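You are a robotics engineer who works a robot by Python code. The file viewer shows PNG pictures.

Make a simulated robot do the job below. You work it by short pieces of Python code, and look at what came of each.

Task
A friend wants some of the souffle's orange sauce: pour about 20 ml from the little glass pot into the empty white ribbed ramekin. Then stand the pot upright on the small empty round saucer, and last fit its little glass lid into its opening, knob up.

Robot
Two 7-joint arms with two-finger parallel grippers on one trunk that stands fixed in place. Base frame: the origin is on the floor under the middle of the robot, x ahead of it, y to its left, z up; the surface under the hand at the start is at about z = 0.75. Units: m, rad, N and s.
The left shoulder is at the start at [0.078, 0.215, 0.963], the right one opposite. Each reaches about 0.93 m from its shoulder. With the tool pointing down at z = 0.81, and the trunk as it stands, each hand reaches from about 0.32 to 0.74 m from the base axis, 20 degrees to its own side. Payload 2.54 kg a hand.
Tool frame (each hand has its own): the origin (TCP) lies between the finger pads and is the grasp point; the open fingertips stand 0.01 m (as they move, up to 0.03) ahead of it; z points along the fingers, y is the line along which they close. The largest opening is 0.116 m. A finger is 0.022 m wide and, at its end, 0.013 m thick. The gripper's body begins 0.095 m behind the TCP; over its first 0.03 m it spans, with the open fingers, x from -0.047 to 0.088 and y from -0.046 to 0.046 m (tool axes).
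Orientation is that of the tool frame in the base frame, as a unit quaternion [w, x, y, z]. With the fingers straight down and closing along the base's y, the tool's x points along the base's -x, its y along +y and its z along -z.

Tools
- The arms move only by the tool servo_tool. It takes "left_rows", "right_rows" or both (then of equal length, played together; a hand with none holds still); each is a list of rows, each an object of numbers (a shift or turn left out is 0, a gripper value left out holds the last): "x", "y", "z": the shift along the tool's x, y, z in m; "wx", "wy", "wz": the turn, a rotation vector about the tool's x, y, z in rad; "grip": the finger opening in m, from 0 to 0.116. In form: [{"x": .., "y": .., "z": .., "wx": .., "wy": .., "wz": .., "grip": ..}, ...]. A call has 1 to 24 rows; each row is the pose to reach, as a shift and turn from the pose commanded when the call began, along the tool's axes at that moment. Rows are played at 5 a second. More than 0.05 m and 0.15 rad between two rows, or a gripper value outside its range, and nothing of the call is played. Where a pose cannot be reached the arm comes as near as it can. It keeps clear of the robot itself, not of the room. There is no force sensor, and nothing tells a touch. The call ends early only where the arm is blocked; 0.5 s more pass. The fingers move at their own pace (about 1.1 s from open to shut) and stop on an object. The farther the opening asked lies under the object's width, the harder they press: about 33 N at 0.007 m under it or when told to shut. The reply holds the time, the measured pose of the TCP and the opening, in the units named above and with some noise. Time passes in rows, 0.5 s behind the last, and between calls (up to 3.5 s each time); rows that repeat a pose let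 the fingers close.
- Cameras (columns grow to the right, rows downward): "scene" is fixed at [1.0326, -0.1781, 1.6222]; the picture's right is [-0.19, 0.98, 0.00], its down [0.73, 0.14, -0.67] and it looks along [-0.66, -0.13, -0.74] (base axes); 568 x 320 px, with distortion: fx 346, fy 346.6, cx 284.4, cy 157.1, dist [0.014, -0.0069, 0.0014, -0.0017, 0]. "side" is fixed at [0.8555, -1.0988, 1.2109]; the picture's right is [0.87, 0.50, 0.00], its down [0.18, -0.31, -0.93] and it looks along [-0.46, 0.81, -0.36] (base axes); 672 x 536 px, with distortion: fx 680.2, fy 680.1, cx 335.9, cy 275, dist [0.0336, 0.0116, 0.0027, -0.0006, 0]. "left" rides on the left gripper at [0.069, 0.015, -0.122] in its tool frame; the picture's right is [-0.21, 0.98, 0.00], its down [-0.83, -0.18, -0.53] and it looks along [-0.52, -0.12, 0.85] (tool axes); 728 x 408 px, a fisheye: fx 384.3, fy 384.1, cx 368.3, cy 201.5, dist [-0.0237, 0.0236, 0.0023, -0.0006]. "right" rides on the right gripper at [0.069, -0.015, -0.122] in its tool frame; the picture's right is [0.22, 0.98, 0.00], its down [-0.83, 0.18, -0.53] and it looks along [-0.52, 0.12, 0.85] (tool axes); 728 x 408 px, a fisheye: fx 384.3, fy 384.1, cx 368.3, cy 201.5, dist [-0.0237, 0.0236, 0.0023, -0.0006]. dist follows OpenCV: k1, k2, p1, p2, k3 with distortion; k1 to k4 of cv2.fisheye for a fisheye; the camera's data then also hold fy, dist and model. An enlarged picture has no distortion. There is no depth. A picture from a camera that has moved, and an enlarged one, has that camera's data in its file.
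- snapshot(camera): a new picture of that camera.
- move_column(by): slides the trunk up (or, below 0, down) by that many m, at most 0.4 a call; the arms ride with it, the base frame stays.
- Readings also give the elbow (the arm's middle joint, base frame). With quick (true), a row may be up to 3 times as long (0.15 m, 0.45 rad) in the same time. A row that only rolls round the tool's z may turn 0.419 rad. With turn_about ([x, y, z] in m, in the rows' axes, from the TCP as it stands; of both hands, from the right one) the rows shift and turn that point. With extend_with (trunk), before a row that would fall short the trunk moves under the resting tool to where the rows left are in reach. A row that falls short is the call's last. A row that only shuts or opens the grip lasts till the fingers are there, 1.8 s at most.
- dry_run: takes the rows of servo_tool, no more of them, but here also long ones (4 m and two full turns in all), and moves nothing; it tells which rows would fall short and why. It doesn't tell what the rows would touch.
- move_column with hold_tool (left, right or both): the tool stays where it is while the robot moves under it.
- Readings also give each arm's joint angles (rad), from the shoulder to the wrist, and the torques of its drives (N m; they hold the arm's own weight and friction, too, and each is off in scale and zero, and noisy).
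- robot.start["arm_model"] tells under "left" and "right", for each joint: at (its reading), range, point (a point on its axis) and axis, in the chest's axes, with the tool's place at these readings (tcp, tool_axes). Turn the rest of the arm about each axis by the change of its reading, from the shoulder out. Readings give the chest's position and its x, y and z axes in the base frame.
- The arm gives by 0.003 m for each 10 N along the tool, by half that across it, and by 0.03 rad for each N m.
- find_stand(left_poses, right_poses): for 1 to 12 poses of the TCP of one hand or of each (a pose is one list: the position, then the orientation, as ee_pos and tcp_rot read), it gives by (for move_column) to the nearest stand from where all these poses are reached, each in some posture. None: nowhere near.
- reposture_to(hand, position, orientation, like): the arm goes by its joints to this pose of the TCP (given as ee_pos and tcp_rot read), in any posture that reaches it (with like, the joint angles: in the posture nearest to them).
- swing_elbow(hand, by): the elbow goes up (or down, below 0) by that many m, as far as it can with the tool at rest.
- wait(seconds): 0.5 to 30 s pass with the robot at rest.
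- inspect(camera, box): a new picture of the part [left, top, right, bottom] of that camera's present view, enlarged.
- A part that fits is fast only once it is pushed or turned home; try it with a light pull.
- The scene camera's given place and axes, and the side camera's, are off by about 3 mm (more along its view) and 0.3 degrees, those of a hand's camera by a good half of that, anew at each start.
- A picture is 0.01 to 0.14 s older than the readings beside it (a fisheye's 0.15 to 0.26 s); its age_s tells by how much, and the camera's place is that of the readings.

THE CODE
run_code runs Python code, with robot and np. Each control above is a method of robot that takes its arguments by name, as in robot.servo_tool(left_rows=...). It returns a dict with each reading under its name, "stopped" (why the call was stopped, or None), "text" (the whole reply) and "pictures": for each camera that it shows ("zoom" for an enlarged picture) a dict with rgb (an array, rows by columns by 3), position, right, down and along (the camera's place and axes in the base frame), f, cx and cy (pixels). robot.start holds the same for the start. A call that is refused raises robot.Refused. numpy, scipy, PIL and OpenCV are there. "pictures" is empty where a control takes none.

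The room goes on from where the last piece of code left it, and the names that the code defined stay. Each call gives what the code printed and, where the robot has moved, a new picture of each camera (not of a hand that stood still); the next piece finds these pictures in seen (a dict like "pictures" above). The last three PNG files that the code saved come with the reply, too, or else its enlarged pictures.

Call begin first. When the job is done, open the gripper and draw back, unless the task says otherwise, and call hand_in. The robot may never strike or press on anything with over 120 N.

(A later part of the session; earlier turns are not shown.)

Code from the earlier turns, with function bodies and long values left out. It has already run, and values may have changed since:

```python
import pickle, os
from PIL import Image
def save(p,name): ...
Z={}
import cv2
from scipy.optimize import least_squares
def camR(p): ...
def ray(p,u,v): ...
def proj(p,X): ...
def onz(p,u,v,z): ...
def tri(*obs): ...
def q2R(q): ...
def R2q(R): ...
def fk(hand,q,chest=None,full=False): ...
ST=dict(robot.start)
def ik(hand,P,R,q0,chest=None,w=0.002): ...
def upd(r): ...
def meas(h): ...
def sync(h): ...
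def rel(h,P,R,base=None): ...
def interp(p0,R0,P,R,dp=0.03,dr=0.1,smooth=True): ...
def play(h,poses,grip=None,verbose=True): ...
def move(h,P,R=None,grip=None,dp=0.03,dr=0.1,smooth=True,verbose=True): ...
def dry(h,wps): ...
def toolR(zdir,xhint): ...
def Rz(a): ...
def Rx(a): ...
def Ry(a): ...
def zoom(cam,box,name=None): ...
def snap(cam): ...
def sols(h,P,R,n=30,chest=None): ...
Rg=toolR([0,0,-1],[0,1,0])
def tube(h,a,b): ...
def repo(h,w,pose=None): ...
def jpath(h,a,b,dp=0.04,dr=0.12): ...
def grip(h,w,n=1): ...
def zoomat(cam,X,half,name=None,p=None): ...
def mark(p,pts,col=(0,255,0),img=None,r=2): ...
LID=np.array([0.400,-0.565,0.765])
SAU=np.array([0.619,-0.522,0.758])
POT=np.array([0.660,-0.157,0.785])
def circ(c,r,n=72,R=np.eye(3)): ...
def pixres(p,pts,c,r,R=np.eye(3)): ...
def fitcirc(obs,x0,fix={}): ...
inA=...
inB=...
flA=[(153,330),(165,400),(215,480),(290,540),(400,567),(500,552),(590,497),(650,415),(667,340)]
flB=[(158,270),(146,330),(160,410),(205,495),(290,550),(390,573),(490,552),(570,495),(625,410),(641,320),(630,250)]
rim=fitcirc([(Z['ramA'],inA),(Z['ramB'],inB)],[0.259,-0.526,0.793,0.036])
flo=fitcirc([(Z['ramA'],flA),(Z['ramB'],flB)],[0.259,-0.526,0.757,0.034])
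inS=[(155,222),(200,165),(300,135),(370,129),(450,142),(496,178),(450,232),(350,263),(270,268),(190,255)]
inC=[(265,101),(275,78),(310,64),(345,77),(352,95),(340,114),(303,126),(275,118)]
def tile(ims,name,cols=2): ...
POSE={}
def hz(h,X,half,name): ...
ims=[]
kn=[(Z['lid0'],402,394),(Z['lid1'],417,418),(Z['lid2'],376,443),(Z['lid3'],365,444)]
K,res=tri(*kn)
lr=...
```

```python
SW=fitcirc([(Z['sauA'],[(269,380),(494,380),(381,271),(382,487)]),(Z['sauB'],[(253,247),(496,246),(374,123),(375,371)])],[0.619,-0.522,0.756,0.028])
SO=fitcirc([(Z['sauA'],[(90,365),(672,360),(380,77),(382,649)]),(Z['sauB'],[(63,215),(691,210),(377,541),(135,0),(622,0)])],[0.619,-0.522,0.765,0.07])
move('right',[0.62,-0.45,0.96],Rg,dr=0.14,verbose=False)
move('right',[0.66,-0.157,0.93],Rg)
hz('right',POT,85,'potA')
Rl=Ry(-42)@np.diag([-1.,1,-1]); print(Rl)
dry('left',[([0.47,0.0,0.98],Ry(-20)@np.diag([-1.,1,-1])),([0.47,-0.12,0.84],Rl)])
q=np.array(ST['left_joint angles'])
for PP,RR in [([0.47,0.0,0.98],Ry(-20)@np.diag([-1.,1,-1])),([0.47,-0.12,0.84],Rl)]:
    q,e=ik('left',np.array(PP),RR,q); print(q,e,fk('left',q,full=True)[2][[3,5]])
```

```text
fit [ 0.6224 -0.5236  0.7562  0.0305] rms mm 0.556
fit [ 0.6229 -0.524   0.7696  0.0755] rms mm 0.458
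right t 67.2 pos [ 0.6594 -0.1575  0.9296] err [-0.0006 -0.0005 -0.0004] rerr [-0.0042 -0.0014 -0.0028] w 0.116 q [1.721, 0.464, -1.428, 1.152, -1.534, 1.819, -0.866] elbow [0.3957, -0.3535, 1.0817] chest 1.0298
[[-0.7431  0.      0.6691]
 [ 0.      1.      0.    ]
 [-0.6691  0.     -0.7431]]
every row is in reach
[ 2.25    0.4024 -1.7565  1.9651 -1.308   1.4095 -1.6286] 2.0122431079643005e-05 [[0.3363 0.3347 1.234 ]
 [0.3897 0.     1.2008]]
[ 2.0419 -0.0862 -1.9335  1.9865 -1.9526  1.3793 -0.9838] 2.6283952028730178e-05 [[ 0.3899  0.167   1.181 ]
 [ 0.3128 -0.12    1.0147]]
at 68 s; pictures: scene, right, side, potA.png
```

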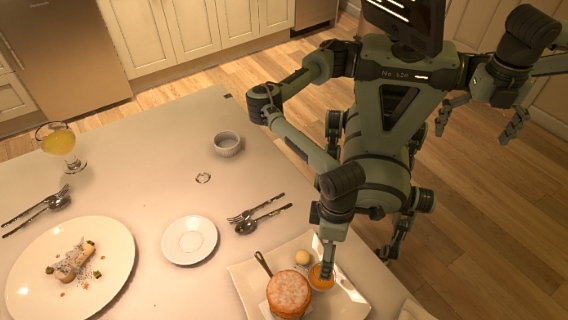

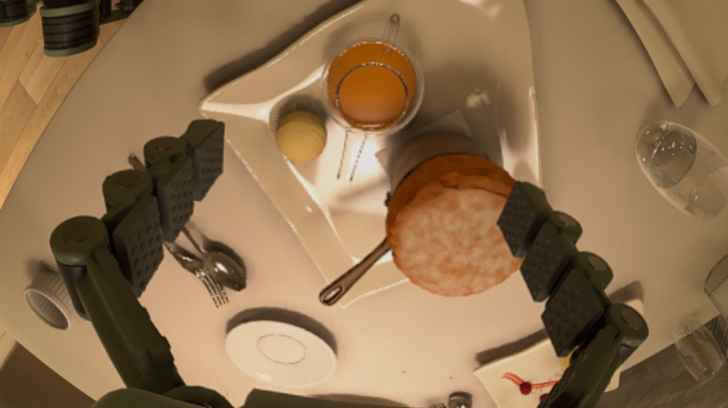

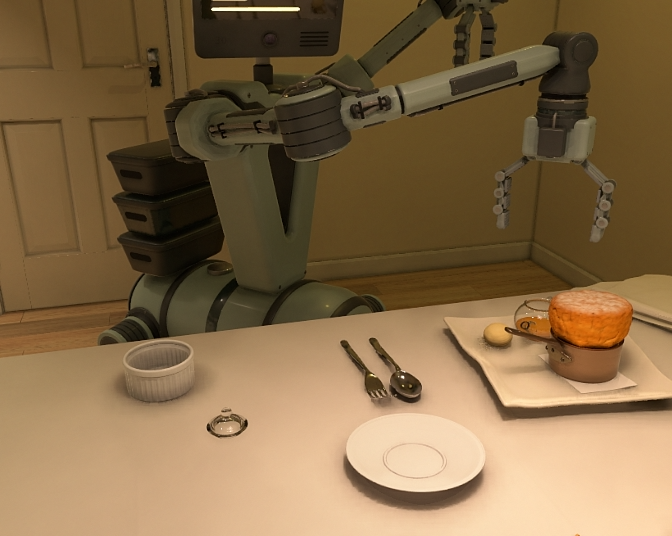

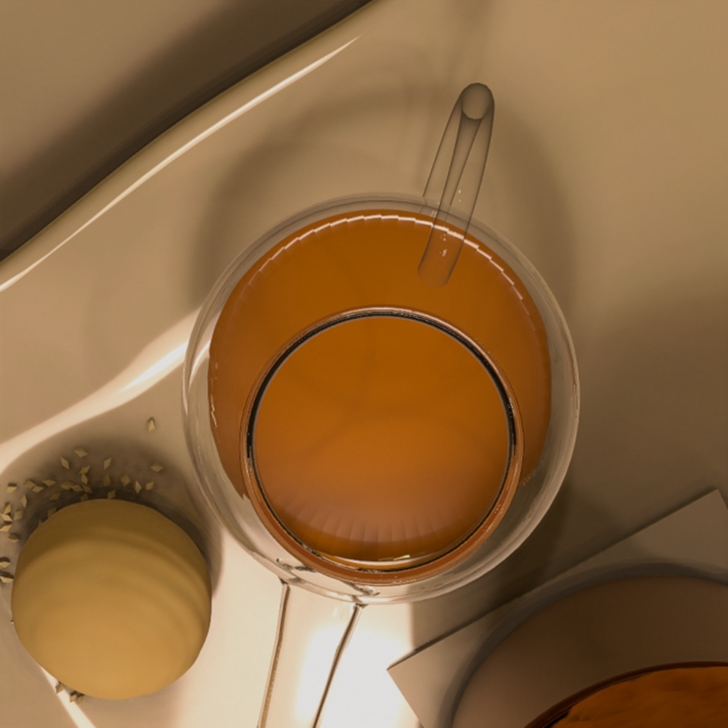

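```python
D0=np.diag([-1.,1,-1])
move('left',[0.47,0.0,0.98],Ry(-20)@D0)
move('left',[0.47,-0.12,0.84],Rl)
hz('left',POT+[0,-0.005,0],95,'potL1');
```

```text
left t 69.9 pos [ 0.4696 -0.      0.9796] err [-0.0004 -0.     -0.0004] rerr [ 0.     -0.0006  0.    ] w 0.1159 q [2.29, 0.394, -1.794, 1.967, -1.281, 1.379, -1.635] elbow [0.328, 0.3318, 1.2432] chest 1.0278
left t 72.3 pos [ 0.4681 -0.1205  0.8388] err [-0.0019 -0.0005 -0.0012] rerr [-0.004   0.0047  0.0049] w 0.1159 q [2.169, -0.145, -2.016, 1.986, -1.876, 1.243, -0.923] elbow [0.367, 0.1464, 1.2174] chest 1.0322
at 73 s; pictures: scene, left, side, potL1.png
```

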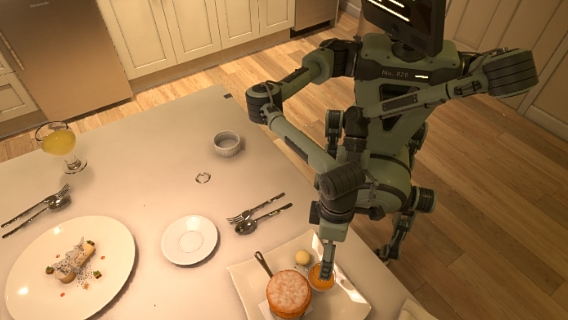

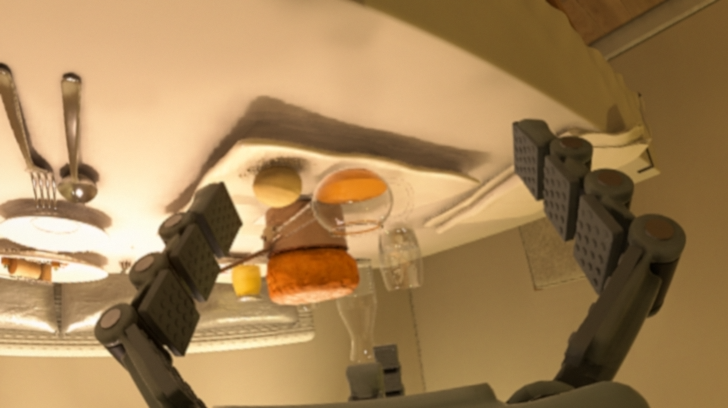

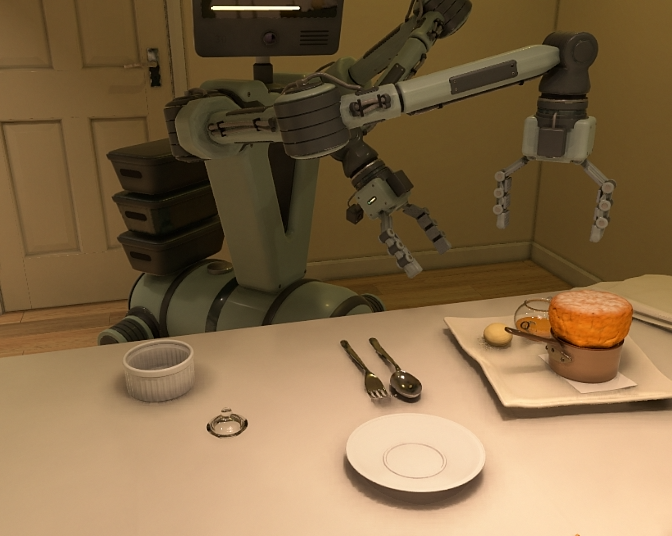

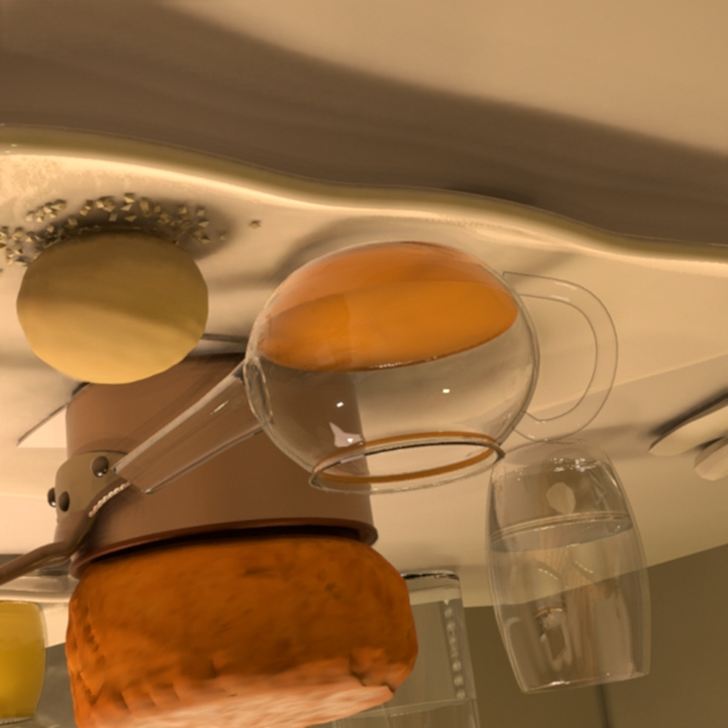

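```python
def rect(p,O,ex,ey,xr,yr,s=0.00015,grid=0.01,lab=True):
    # picture warped to the plane O + a*ex + b*ey ; b up
    a=np.arange(xr[0],xr[1],s); b=np.arange(yr[1],yr[0],-s); A,B=np.meshgrid(a,b)
    X=np.array(O)+A.reshape(-1,1)*np.array(ex)+B.reshape(-1,1)*np.array(ey); uv=proj(p,X).reshape(len(b),len(a),2).astype(np.float32)
    im=cv2.remap(np.ascontiguousarray(p['rgb']).astype(np.uint8),uv[...,0],uv[...,1],cv2.INTER_CUBIC)
    if grid:
        for ga in np.arange(np.ceil(xr[0]/grid)*grid,xr[1],grid):
            for gb in np.arange(np.ceil(yr[0]/grid)*grid,yr[1],grid):
                cv2.drawMarker(im,(int(round((ga-xr[0])/s)),int(round((yr[1]-gb)/s))),(0,255,255),cv2.MARKER_CROSS,5,1)
            if lab: cv2.putText(im,'%d'%round(ga*1000),(int((ga-xr[0])/s)-10,12),0,0.38,(255,255,255),1)
        if lab:
            for gb in np.arange(np.ceil(yr[0]/grid)*grid,yr[1],grid): cv2.putText(im,'%d'%round(gb*1000),(2,int((yr[1]-gb)/s)+4),0,0.38,(255,255,255),1)
    return im
Rl2=Ry(-60)@D0
dry('left',[([0.46,-0.12,0.805],Rl2)])
move('left',[0.46,-0.12,0.805],Rl2)
hz('left',POT+[0,-0.008,0.003],75,'potL2'); print(Z['potL2']['position'])
op=fitcirc([(Z['potA'],[(253,437),(511,440),(383,315),(383,562)]),(Z['l_pot'],[(287,411),(436,410),(361,354),(361,466)])],[0.66,-0.157,0.813,0.019])
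a=np.radians(-3.5); EY=np.array([-np.sin(a),np.cos(a),0])
O=np.array([op[0],op[1],0.75])
tile([rect(Z[k],O,-EY,[0,0,1],(-0.07,0.08),(0.0,0.08),s=0.00012) for k in ('potL1','potL2')],'t.png',1)
```

```text
every row is in reach
left t 74.2 pos [ 0.4592 -0.1216  0.8052] err [-0.0008 -0.0016  0.0002] rerr [0.     0.0044 0.    ] w 0.1159 q [2.007, -0.304, -2.107, 2.044, -2.227, 1.578, -0.637] elbow [0.3799, 0.095, 1.1569] chest 1.0261
[ 0.3187 -0.1055  0.8056]
fit [ 0.6632 -0.1583  0.8102  0.0216] rms mm 0.54
at 75 s; pictures: scene, left, side, potL2.png, t.png
```

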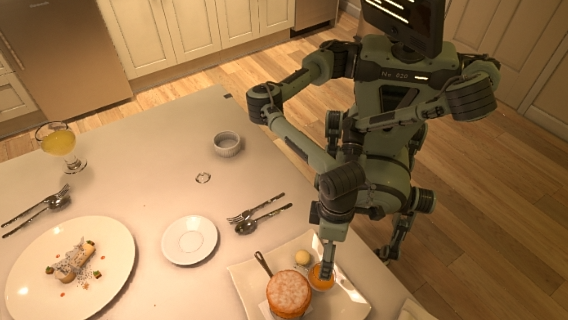

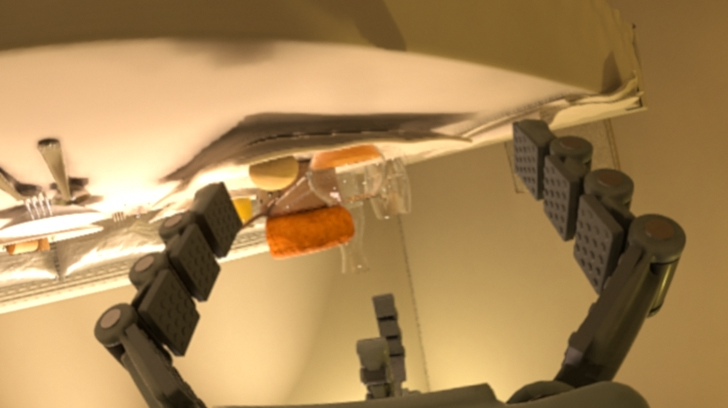

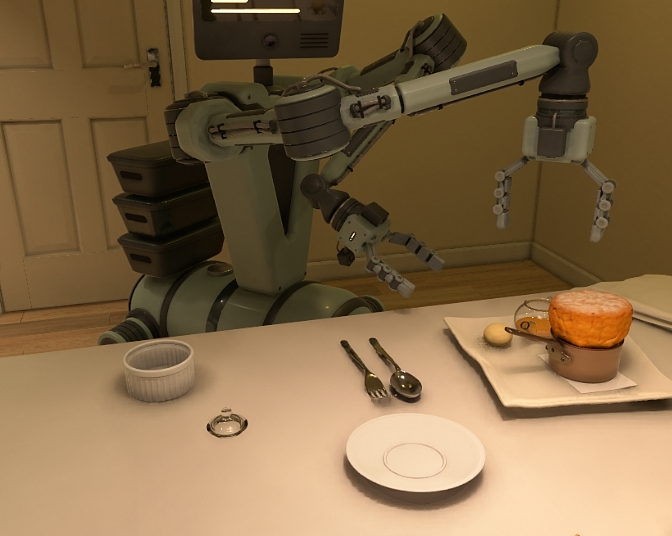

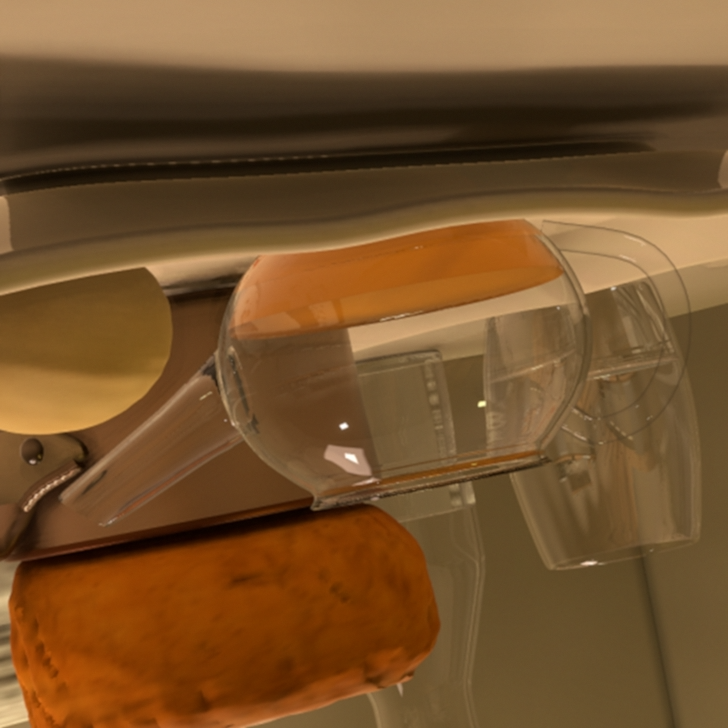

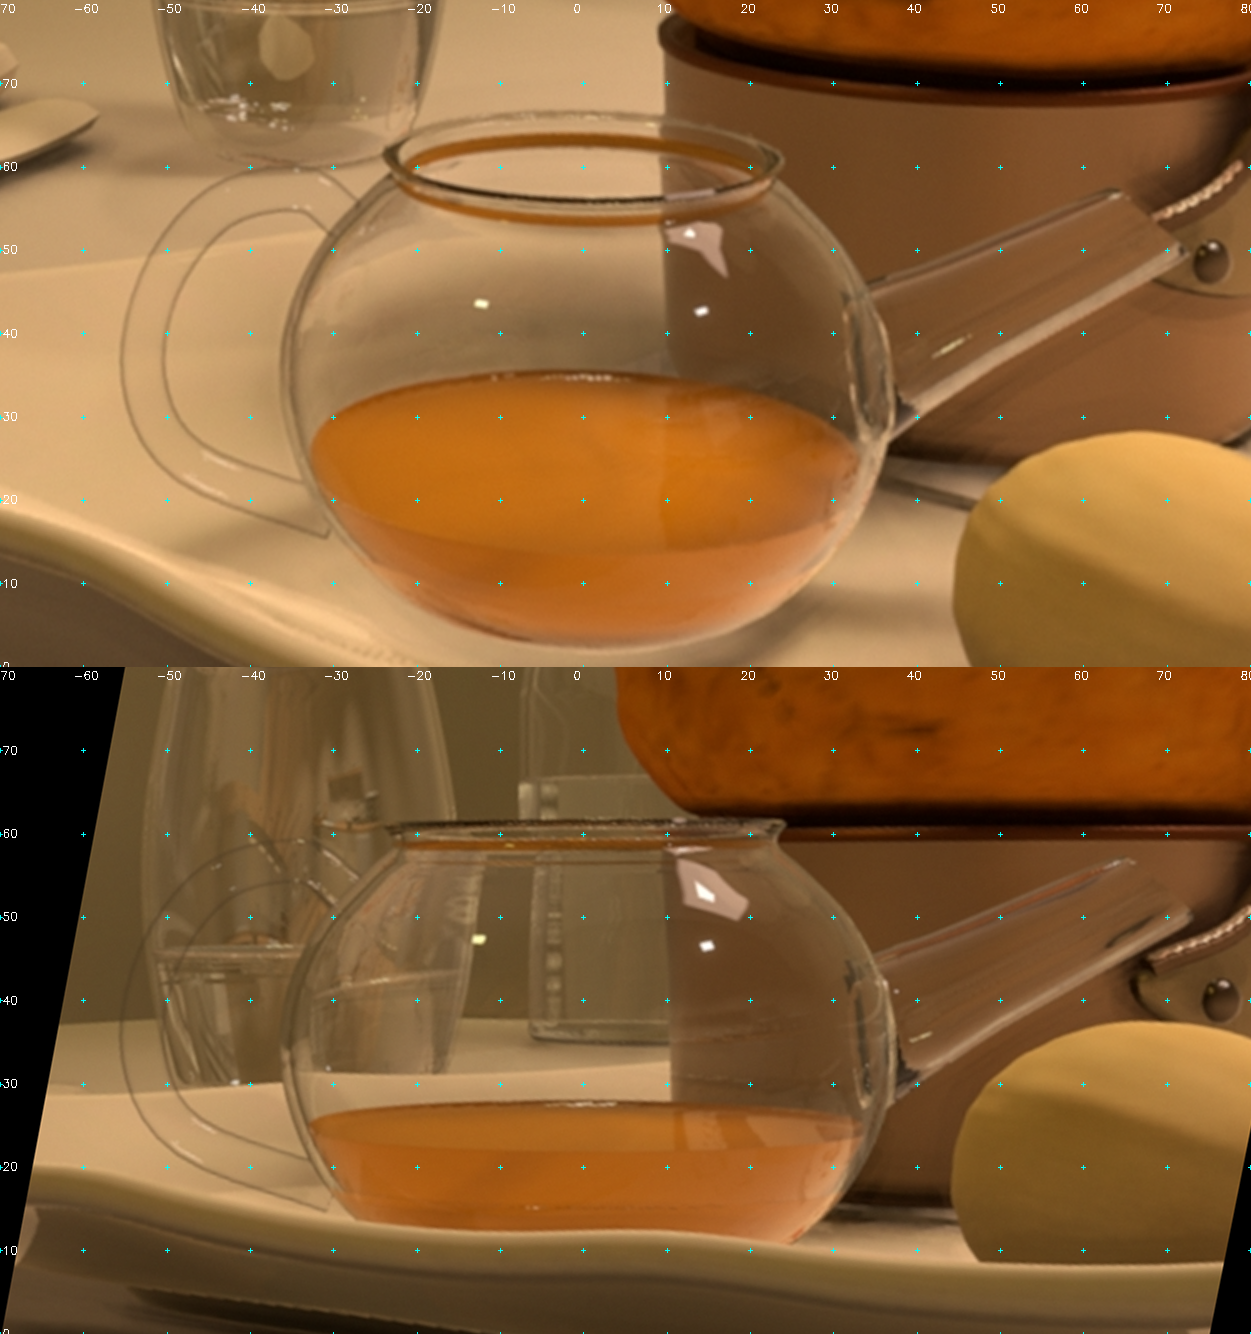

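```python
c1=fitcirc([(Z['potA'],[(253,437),(511,440),(383,315),(383,562)])],[0.66,-0.157,0.8105,0.021],fix={2:0.8105})
grip('right',0.088)
move('right',[0.6625,-0.158,0.865],Rg,dp=0.02)
hz('right',POT+[0.01,-0.01,0.01],135,'potB')
p=Z['potB']
im=np.ascontiguousarray(p['rgb']).copy()
for zz,col in ((0.772,(0,255,0)),(0.81,(0,255,255)),(0.84,(255,0,255))):
    for sx in (-1,1):
        c=np.array([[0.6625+sx*a,-0.158+b,zz] for a,b in ((0.044,-0.011),(0.063,-0.011),(0.063,0.011),(0.044,0.011))])
        cv2.polylines(im,[proj(p,c).round().astype(np.int32)],True,col,1)
Image.fromarray(im).save('t.png'); os.remove('potB.png')
```

```text
fit [ 0.6632 -0.1585  0.8105  0.0215] rms mm 0.445
right grip 0.0881 [0.6593, -0.1577, 0.9297] None
right t 76.9 pos [ 0.6631 -0.1587  0.8645] err [ 0.0006 -0.0007 -0.0005] rerr [-0.0057 -0.0028 -0.0028] w 0.0881 q [1.635, 0.492, -1.468, 1.204, -1.569, 1.717, -0.855] elbow [0.3957, -0.3633, 1.0493] chest 1.0261
at 77 s; pictures: scene, right, side, t.png
```

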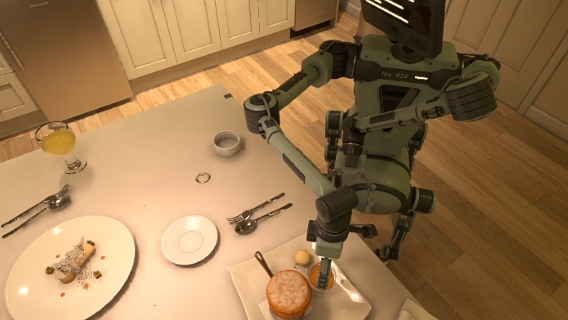

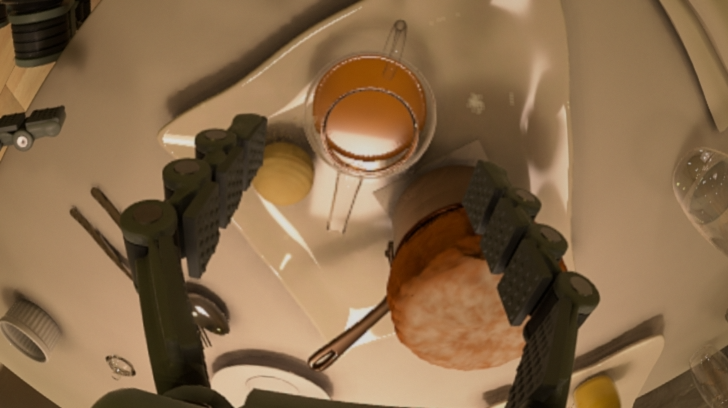

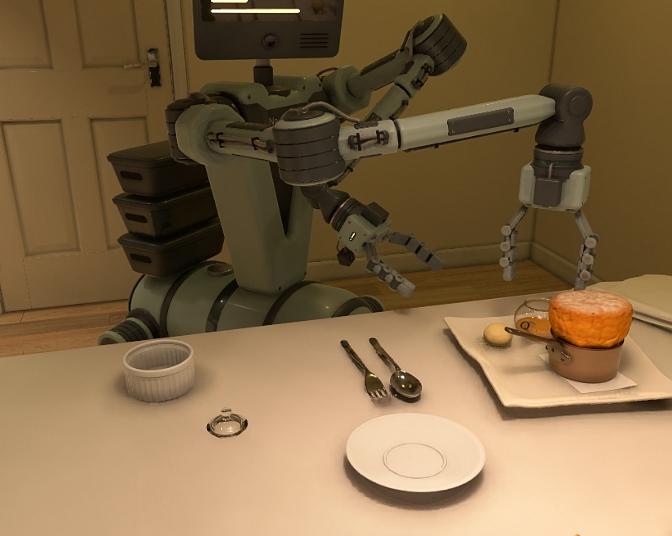

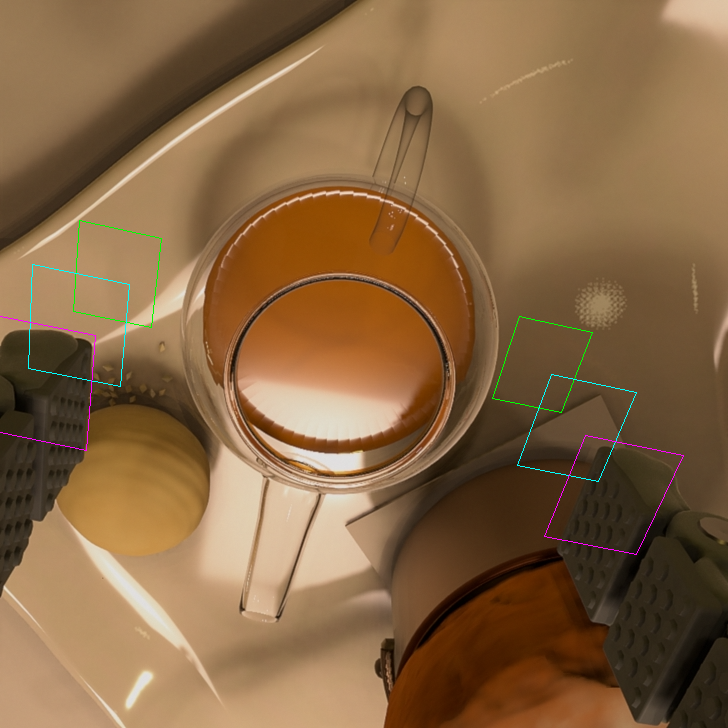

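```python
c2=fitcirc([(Z['potB'],[(233,376),(447,378),(340,279),(340,474)])],[0.66,-0.157,0.8105,0.021],fix={2:0.8105})
move('right',[0.6625,-0.158,0.80],Rg,dp=0.012)
hz('left',POT+[0,-0.008,0.003],75,'potL3'); os.remove('potL3.png')
hz('right',POT,150,'potC')
tile([rect(Z[k],O,-EY,[0,0,1],(-0.07,0.08),(0.0,0.1),s=0.00015) for k in ('potL3',)],'t.png',1)
```

```text
fit [ 0.6638 -0.1582  0.8105  0.0221] rms mm 0.384
right t 79.4 pos [ 0.6635 -0.158   0.8008] err [0.001  0.     0.0008] rerr [-0.0042 -0.0014 -0.0028] w 0.0881 q [1.543, 0.504, -1.499, 1.229, -1.616, 1.62, -0.846] elbow [0.3935, -0.3707, 1.0194] chest 1.0261
at 80 s; pictures: scene, right, side, potC.png, t.png
```

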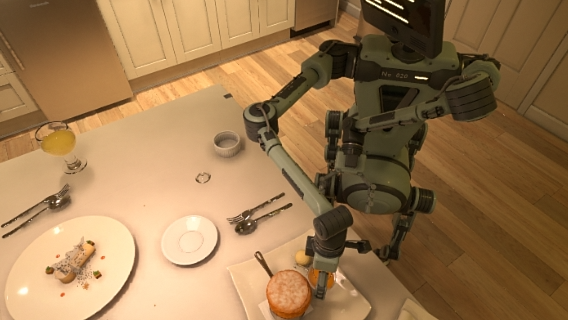

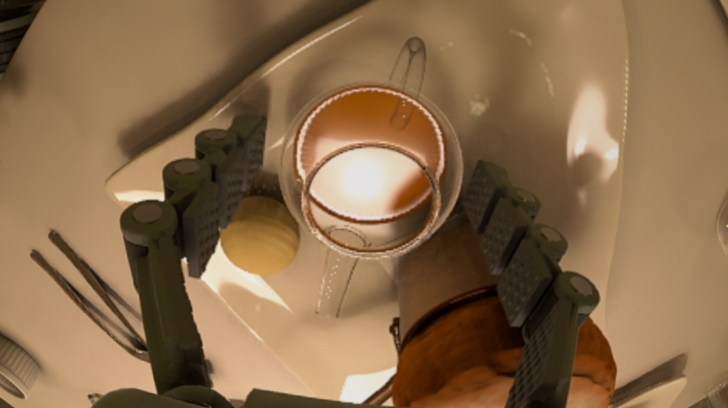

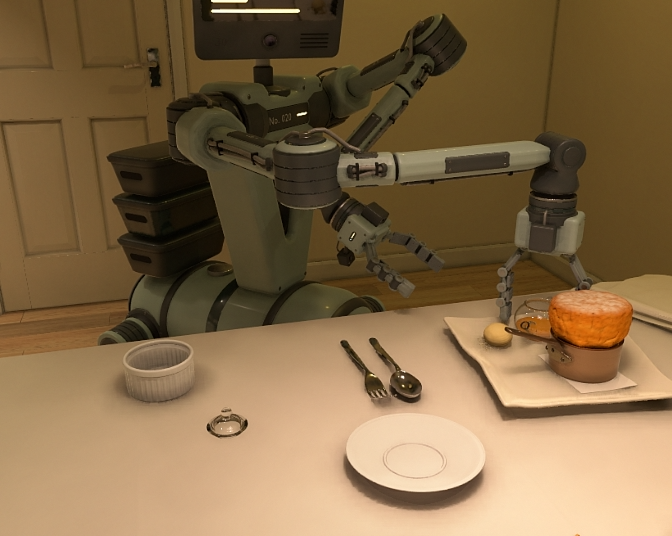

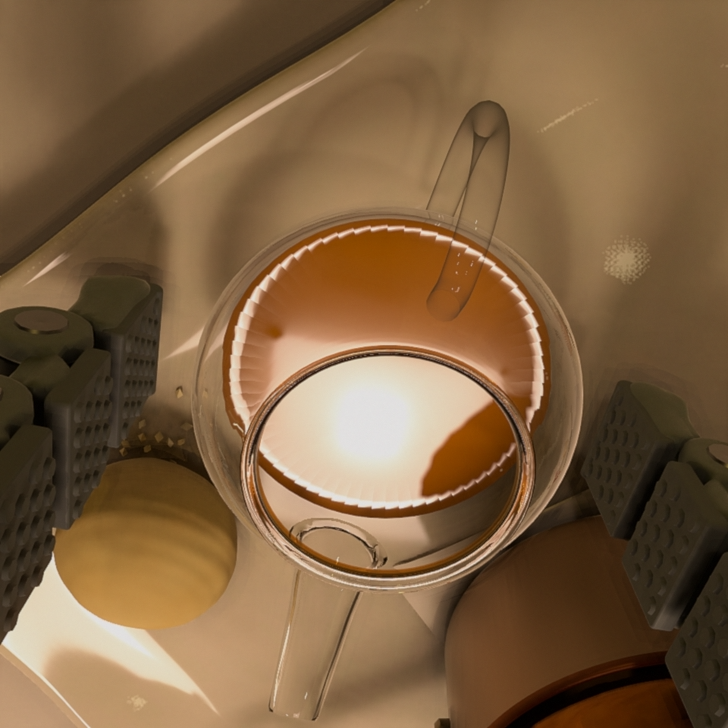

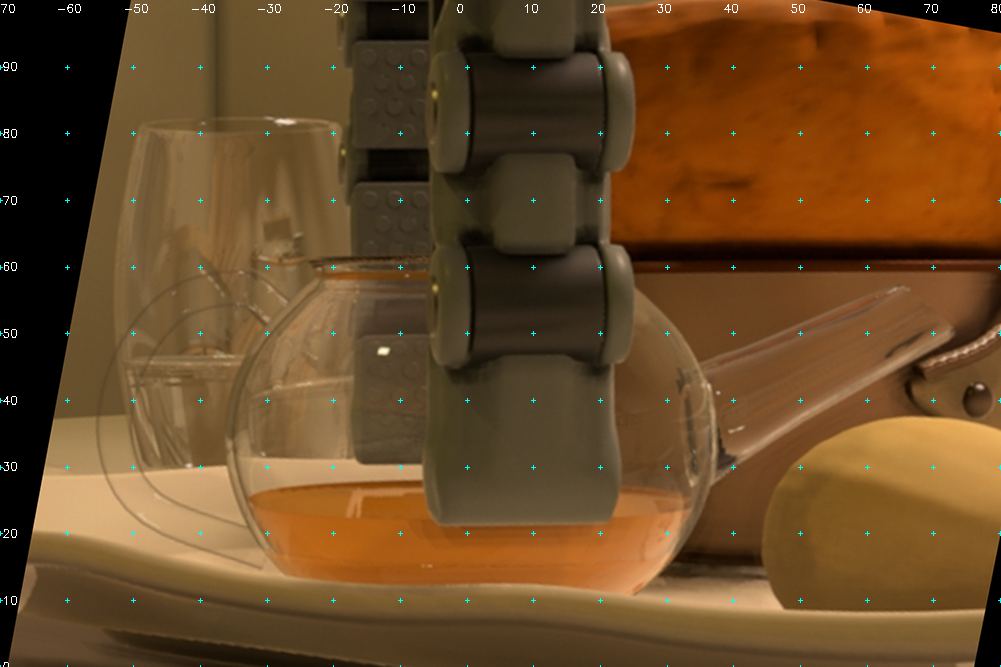

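```python
grip('right',0.078); grip('right',0.0685)
hz('right',POT,150,'potD');
hz('left',POT+[0,-0.008,0.003],75,'potL4'); os.remove('potL4.png')
tile([rect(Z[k],O,-EY,[0,0,1],(-0.07,0.08),(0.0,0.1),s=0.00015) for k in ('potL4',)],'t.png',1)
print(ST['right_gripper_width'],meas('right'))
```

```text
right grip 0.078 [0.6635, -0.158, 0.801] None
right grip 0.072 [0.6634, -0.158, 0.8011] None
0.072 (array([ 0.6634, -0.158 ,  0.8011]), array([[ 0.0028,  1.    ,  0.0042],
       [ 1.    , -0.0028, -0.0042],
       [-0.0042,  0.0042, -1.    ]]))
at 83 s; pictures: scene, right, side, potD.png, t.png
```

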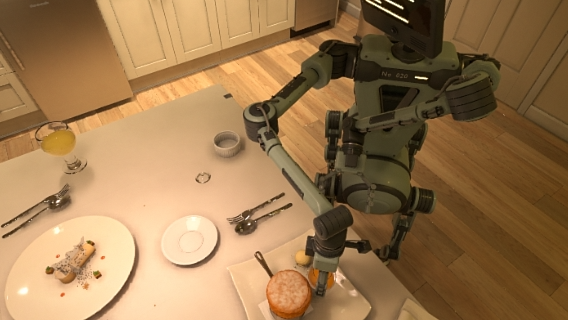

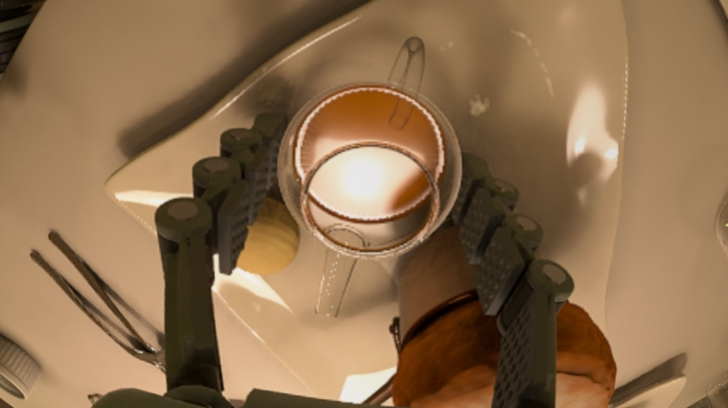

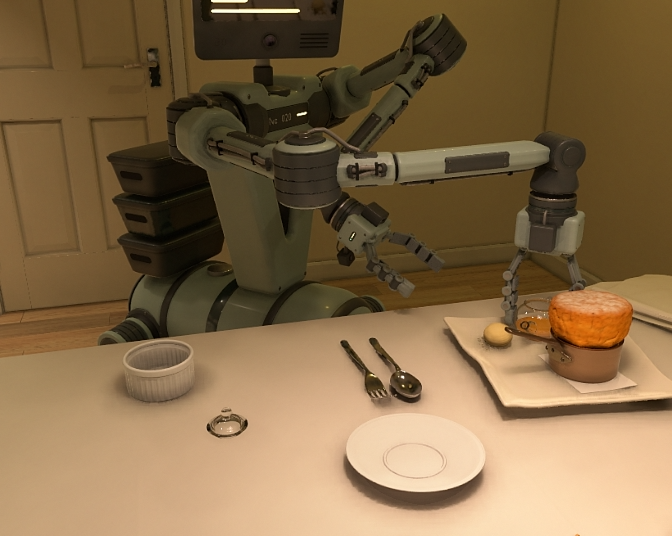

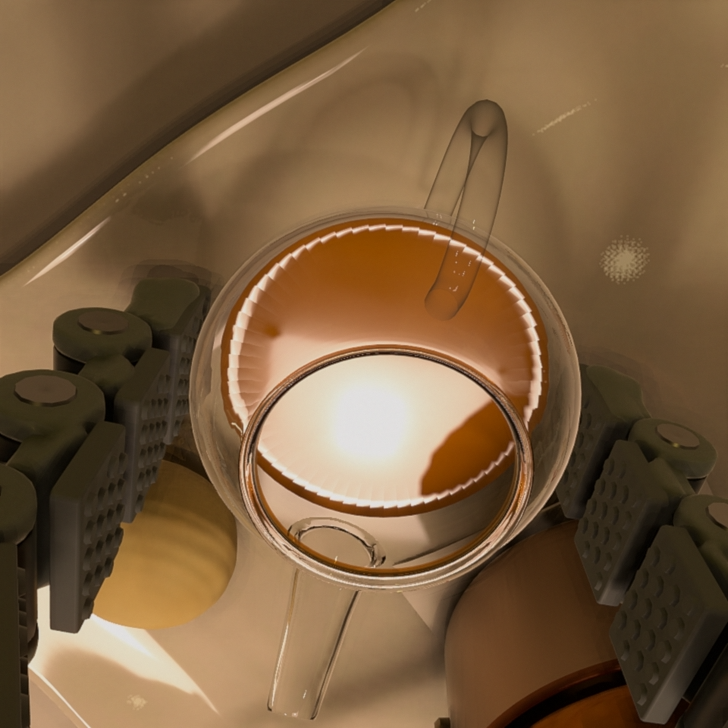

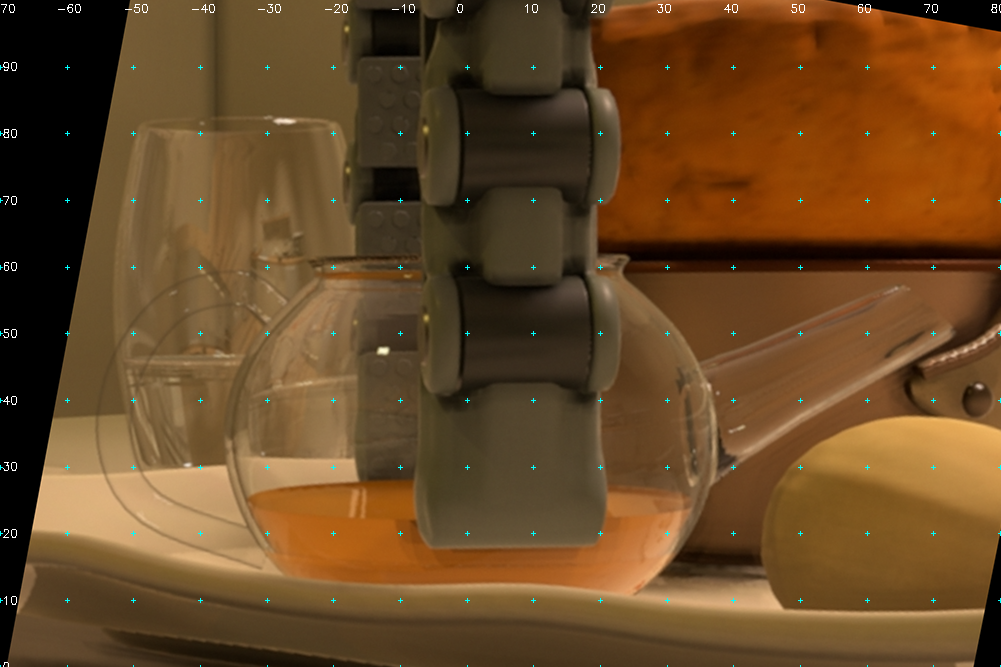

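```python
G0=meas('right')
move('right',[0.661,-0.157,0.825],Rg,dp=0.006)
hz('right',POT+[0,0,0.025],150,'potE');
hz('left',POT+[0,-0.008,0.025],75,'potL5'); os.remove('potL5.png')
d=meas('right')[0]-G0[0]; print(d)
tile([rect(Z[k],O+d,-EY,[0,0,1],(-0.07,0.08),(-0.005,0.075),s=0.00012) for k in ('potL5',)],'t.png',1)
```

```text
right t 85.0 pos [ 0.6608 -0.1576  0.8247] err [-0.0002 -0.0006 -0.0003] rerr [-0.0028 -0.0028 -0.0028] w 0.0686 q [1.576, 0.503, -1.484, 1.23, -1.599, 1.656, -0.841] elbow [0.3916, -0.3667, 1.0296] chest 1.0261
[-0.0026  0.0005  0.0235]
at 86 s; pictures: scene, right, side, potE.png, t.png
```

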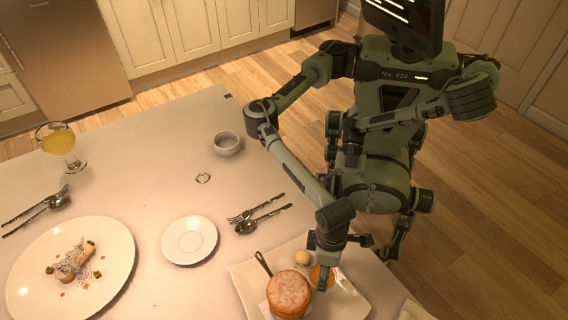

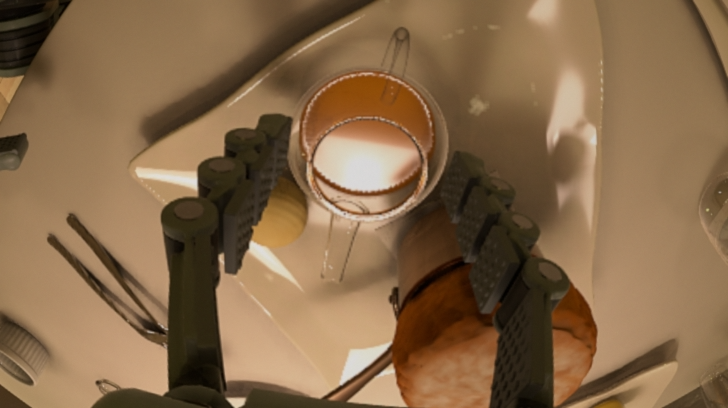

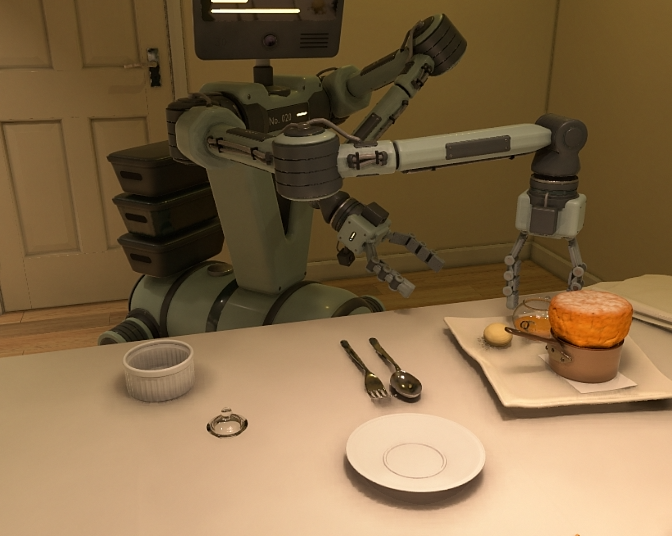

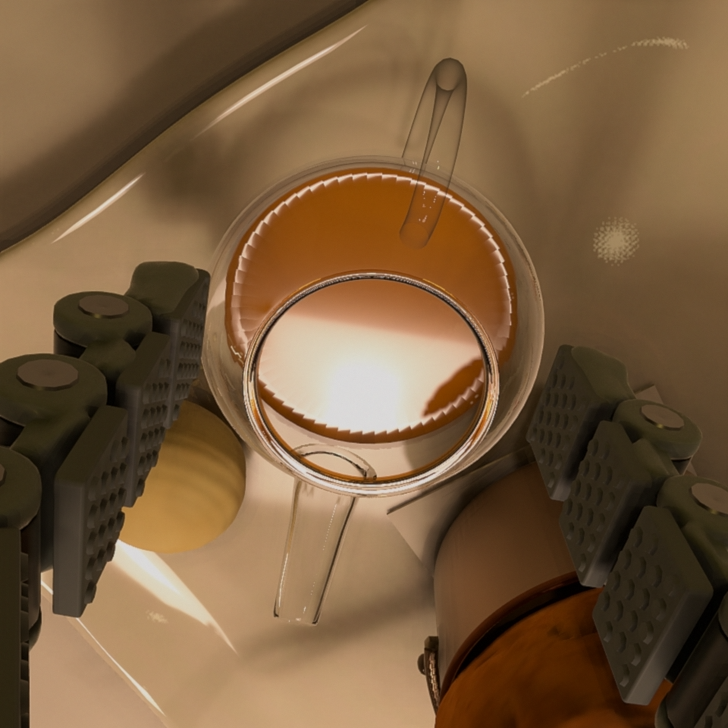

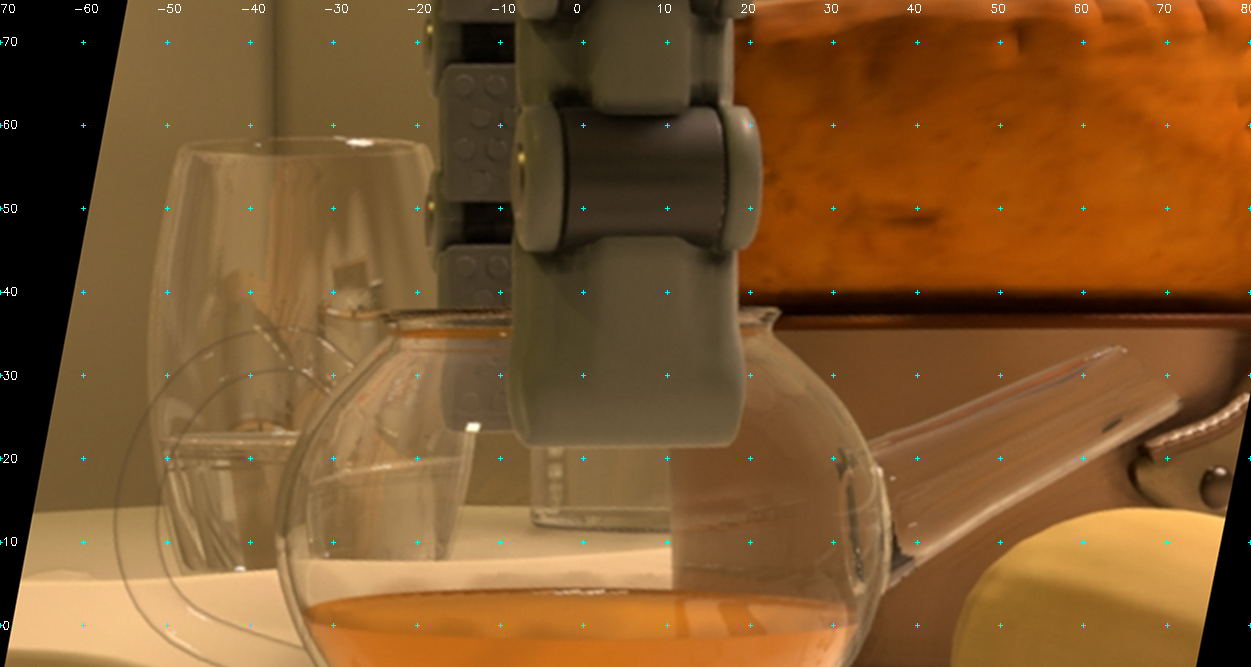

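```python
c3=fitcirc([(Z['potE'],[(258,378),(486,381),(371,277),(371,481)])],[0.66,-0.157,0.8105,0.021],fix={2:0.8105})
c4=fitcirc([(Z['potC'],[(258,462),(521,467),(388,356),(388,573)])],[0.66,-0.157,0.8105,0.021],fix={2:0.8105})
grip('right',0.088)
move('right',[0.6622,-0.158,0.797],Rg,dp=0.01)
print(ST['right_joint torques'])
for w in (0.078,0.074,0.0705,0.067,0.0635):
    grip('right',w); upd(robot.wait(seconds=0.5)); print(ST['right_gripper_width'],ST['right_joint torques'])
hz('right',POT,150,'potD');
hz('left',POT+[0,-0.008,0.003],75,'potL4'); os.remove('potL4.png')
tile([rect(Z[k],O,-EY,[0,0,1],(-0.07,0.08),(0.0,0.1),s=0.00015) for k in ('potL4',)],'t.png',1)
```

```text
fit [ 0.6612 -0.1571  0.8105  0.0215] rms mm 0.045
fit [ 0.664  -0.1592  0.8105  0.0214] rms mm 0.224
right grip 0.0875 [0.6608, -0.1576, 0.8246] None
right t 88.4 pos [ 0.6623 -0.1587  0.7976] err [ 0.0001 -0.0007  0.0006] rerr [-0.0057 -0.0028 -0.0028] w 0.0875 q [1.538, 0.506, -1.497, 1.232, -1.621, 1.614, -0.845] elbow [0.3923, -0.367, 1.0195] chest 1.0261
[19.04, 0.28, 7.18, 0.95, -0.38, -0.39, 0.11]
right grip 0.0776 [0.6623, -0.1586, 0.7975] None
0.0776 [19.53, 0.9, 7.04, 0.34, -0.3, -0.32, 0.06]
right grip 0.0739 [0.6623, -0.1587, 0.7976] None
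0.0739 [19.48, 0.58, 7.02, 0.16, -0.29, -0.3, 0.09]
right grip 0.0721 [0.6623, -0.1587, 0.7977] None
0.0721 [19.32, 0.49, 7.04, 0.3, -0.35, -0.35, 0.07]
right grip 0.0721 [0.6623, -0.1587, 0.7978] None
0.0721 [19.38, 0.45, 6.87, 0.41, -0.31, -0.26, 0.05]
right grip 0.0721 [0.6623, -0.1587, 0.7978] None
0.0721 [19.05, 0.59, 6.95, 0.36, -0.3, -0.23, 0.08]
at 96 s; pictures: scene, right, side, potD.png, t.png
```

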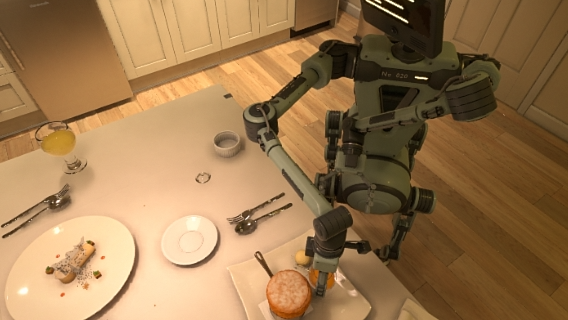

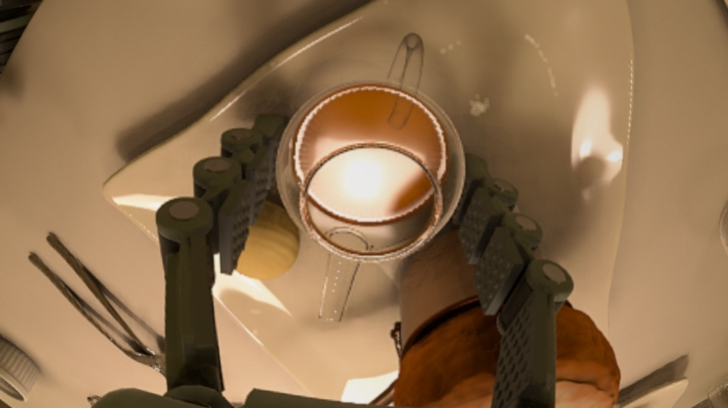

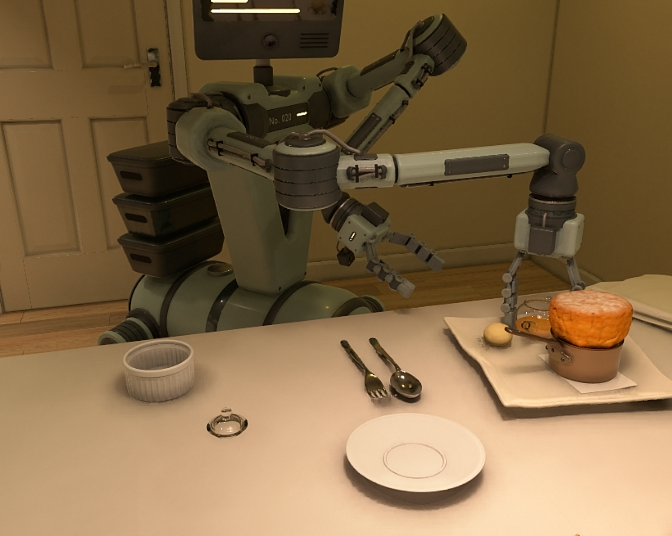

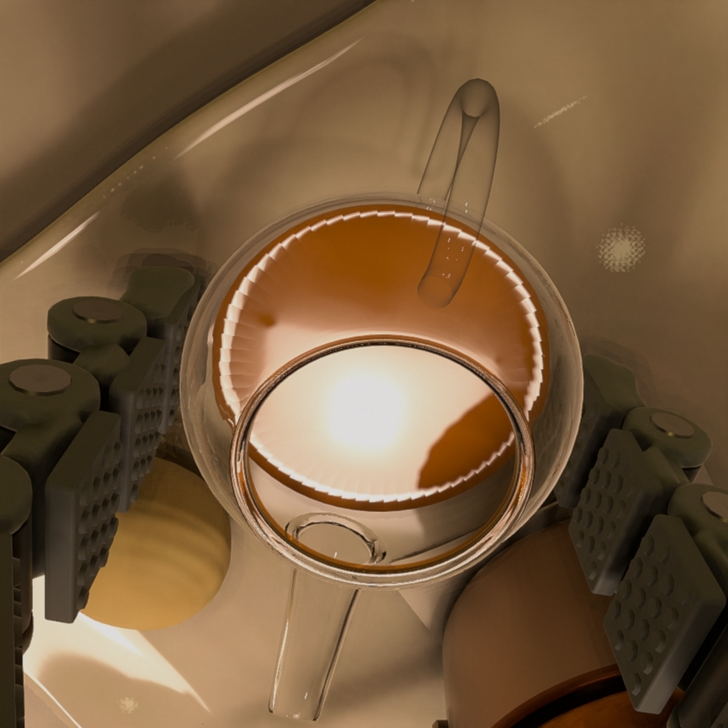

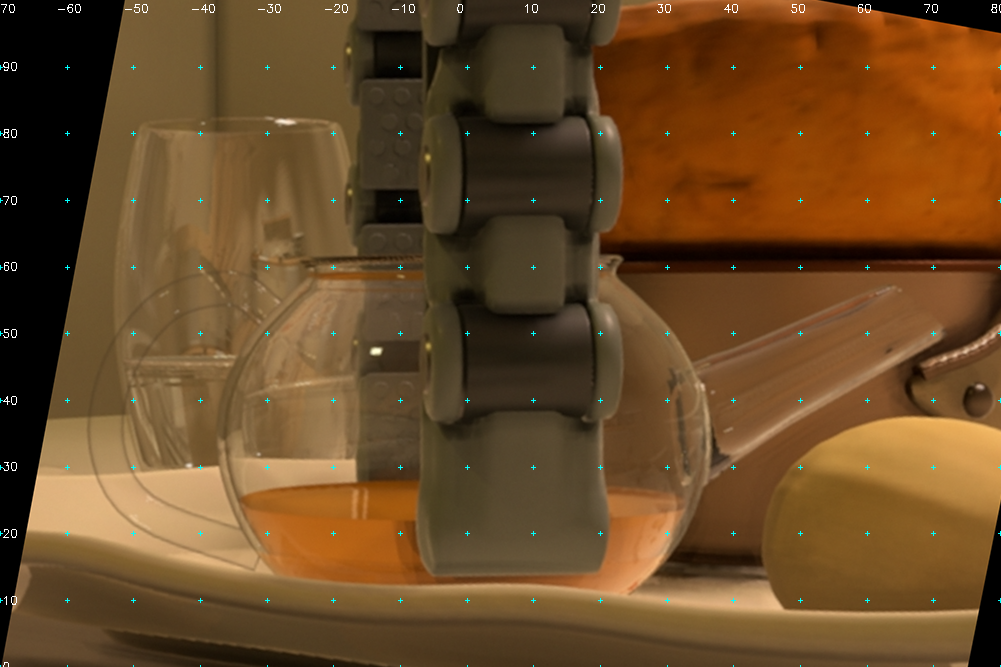

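```python
G0=meas('right')
move('right',[0.6622,-0.158,0.805],Rg,dp=0.003)
print(ST['right_joint torques'])
hz('left',POT+[0,-0.008,0.01],75,'potL5'); os.remove('potL5.png')
d=meas('right')[0]-G0[0]; print(d,ST['right_gripper_width'])
tile([rect(Z[k],O,-EY,[0,0,1],(-0.07,0.08),(0.0,0.1),s=0.00015) for k in ('potL5',)],'t.png',1)
```

```text
right t 97.1 pos [ 0.6607 -0.1569  0.8056] err [-0.0015  0.0011  0.0006] rerr [-0.0042 -0.0014 -0.0042] w 0.0721 q [1.548, 0.504, -1.494, 1.232, -1.614, 1.627, -0.843] elbow [0.3922, -0.3645, 1.0232] chest 1.0261
[20.16, -0.04, 7.37, 0.26, -0.33, -0.2, 0.12]
[-0.0016  0.0018  0.0077] 0.0721
at 98 s; pictures: scene, right, side, t.png
```

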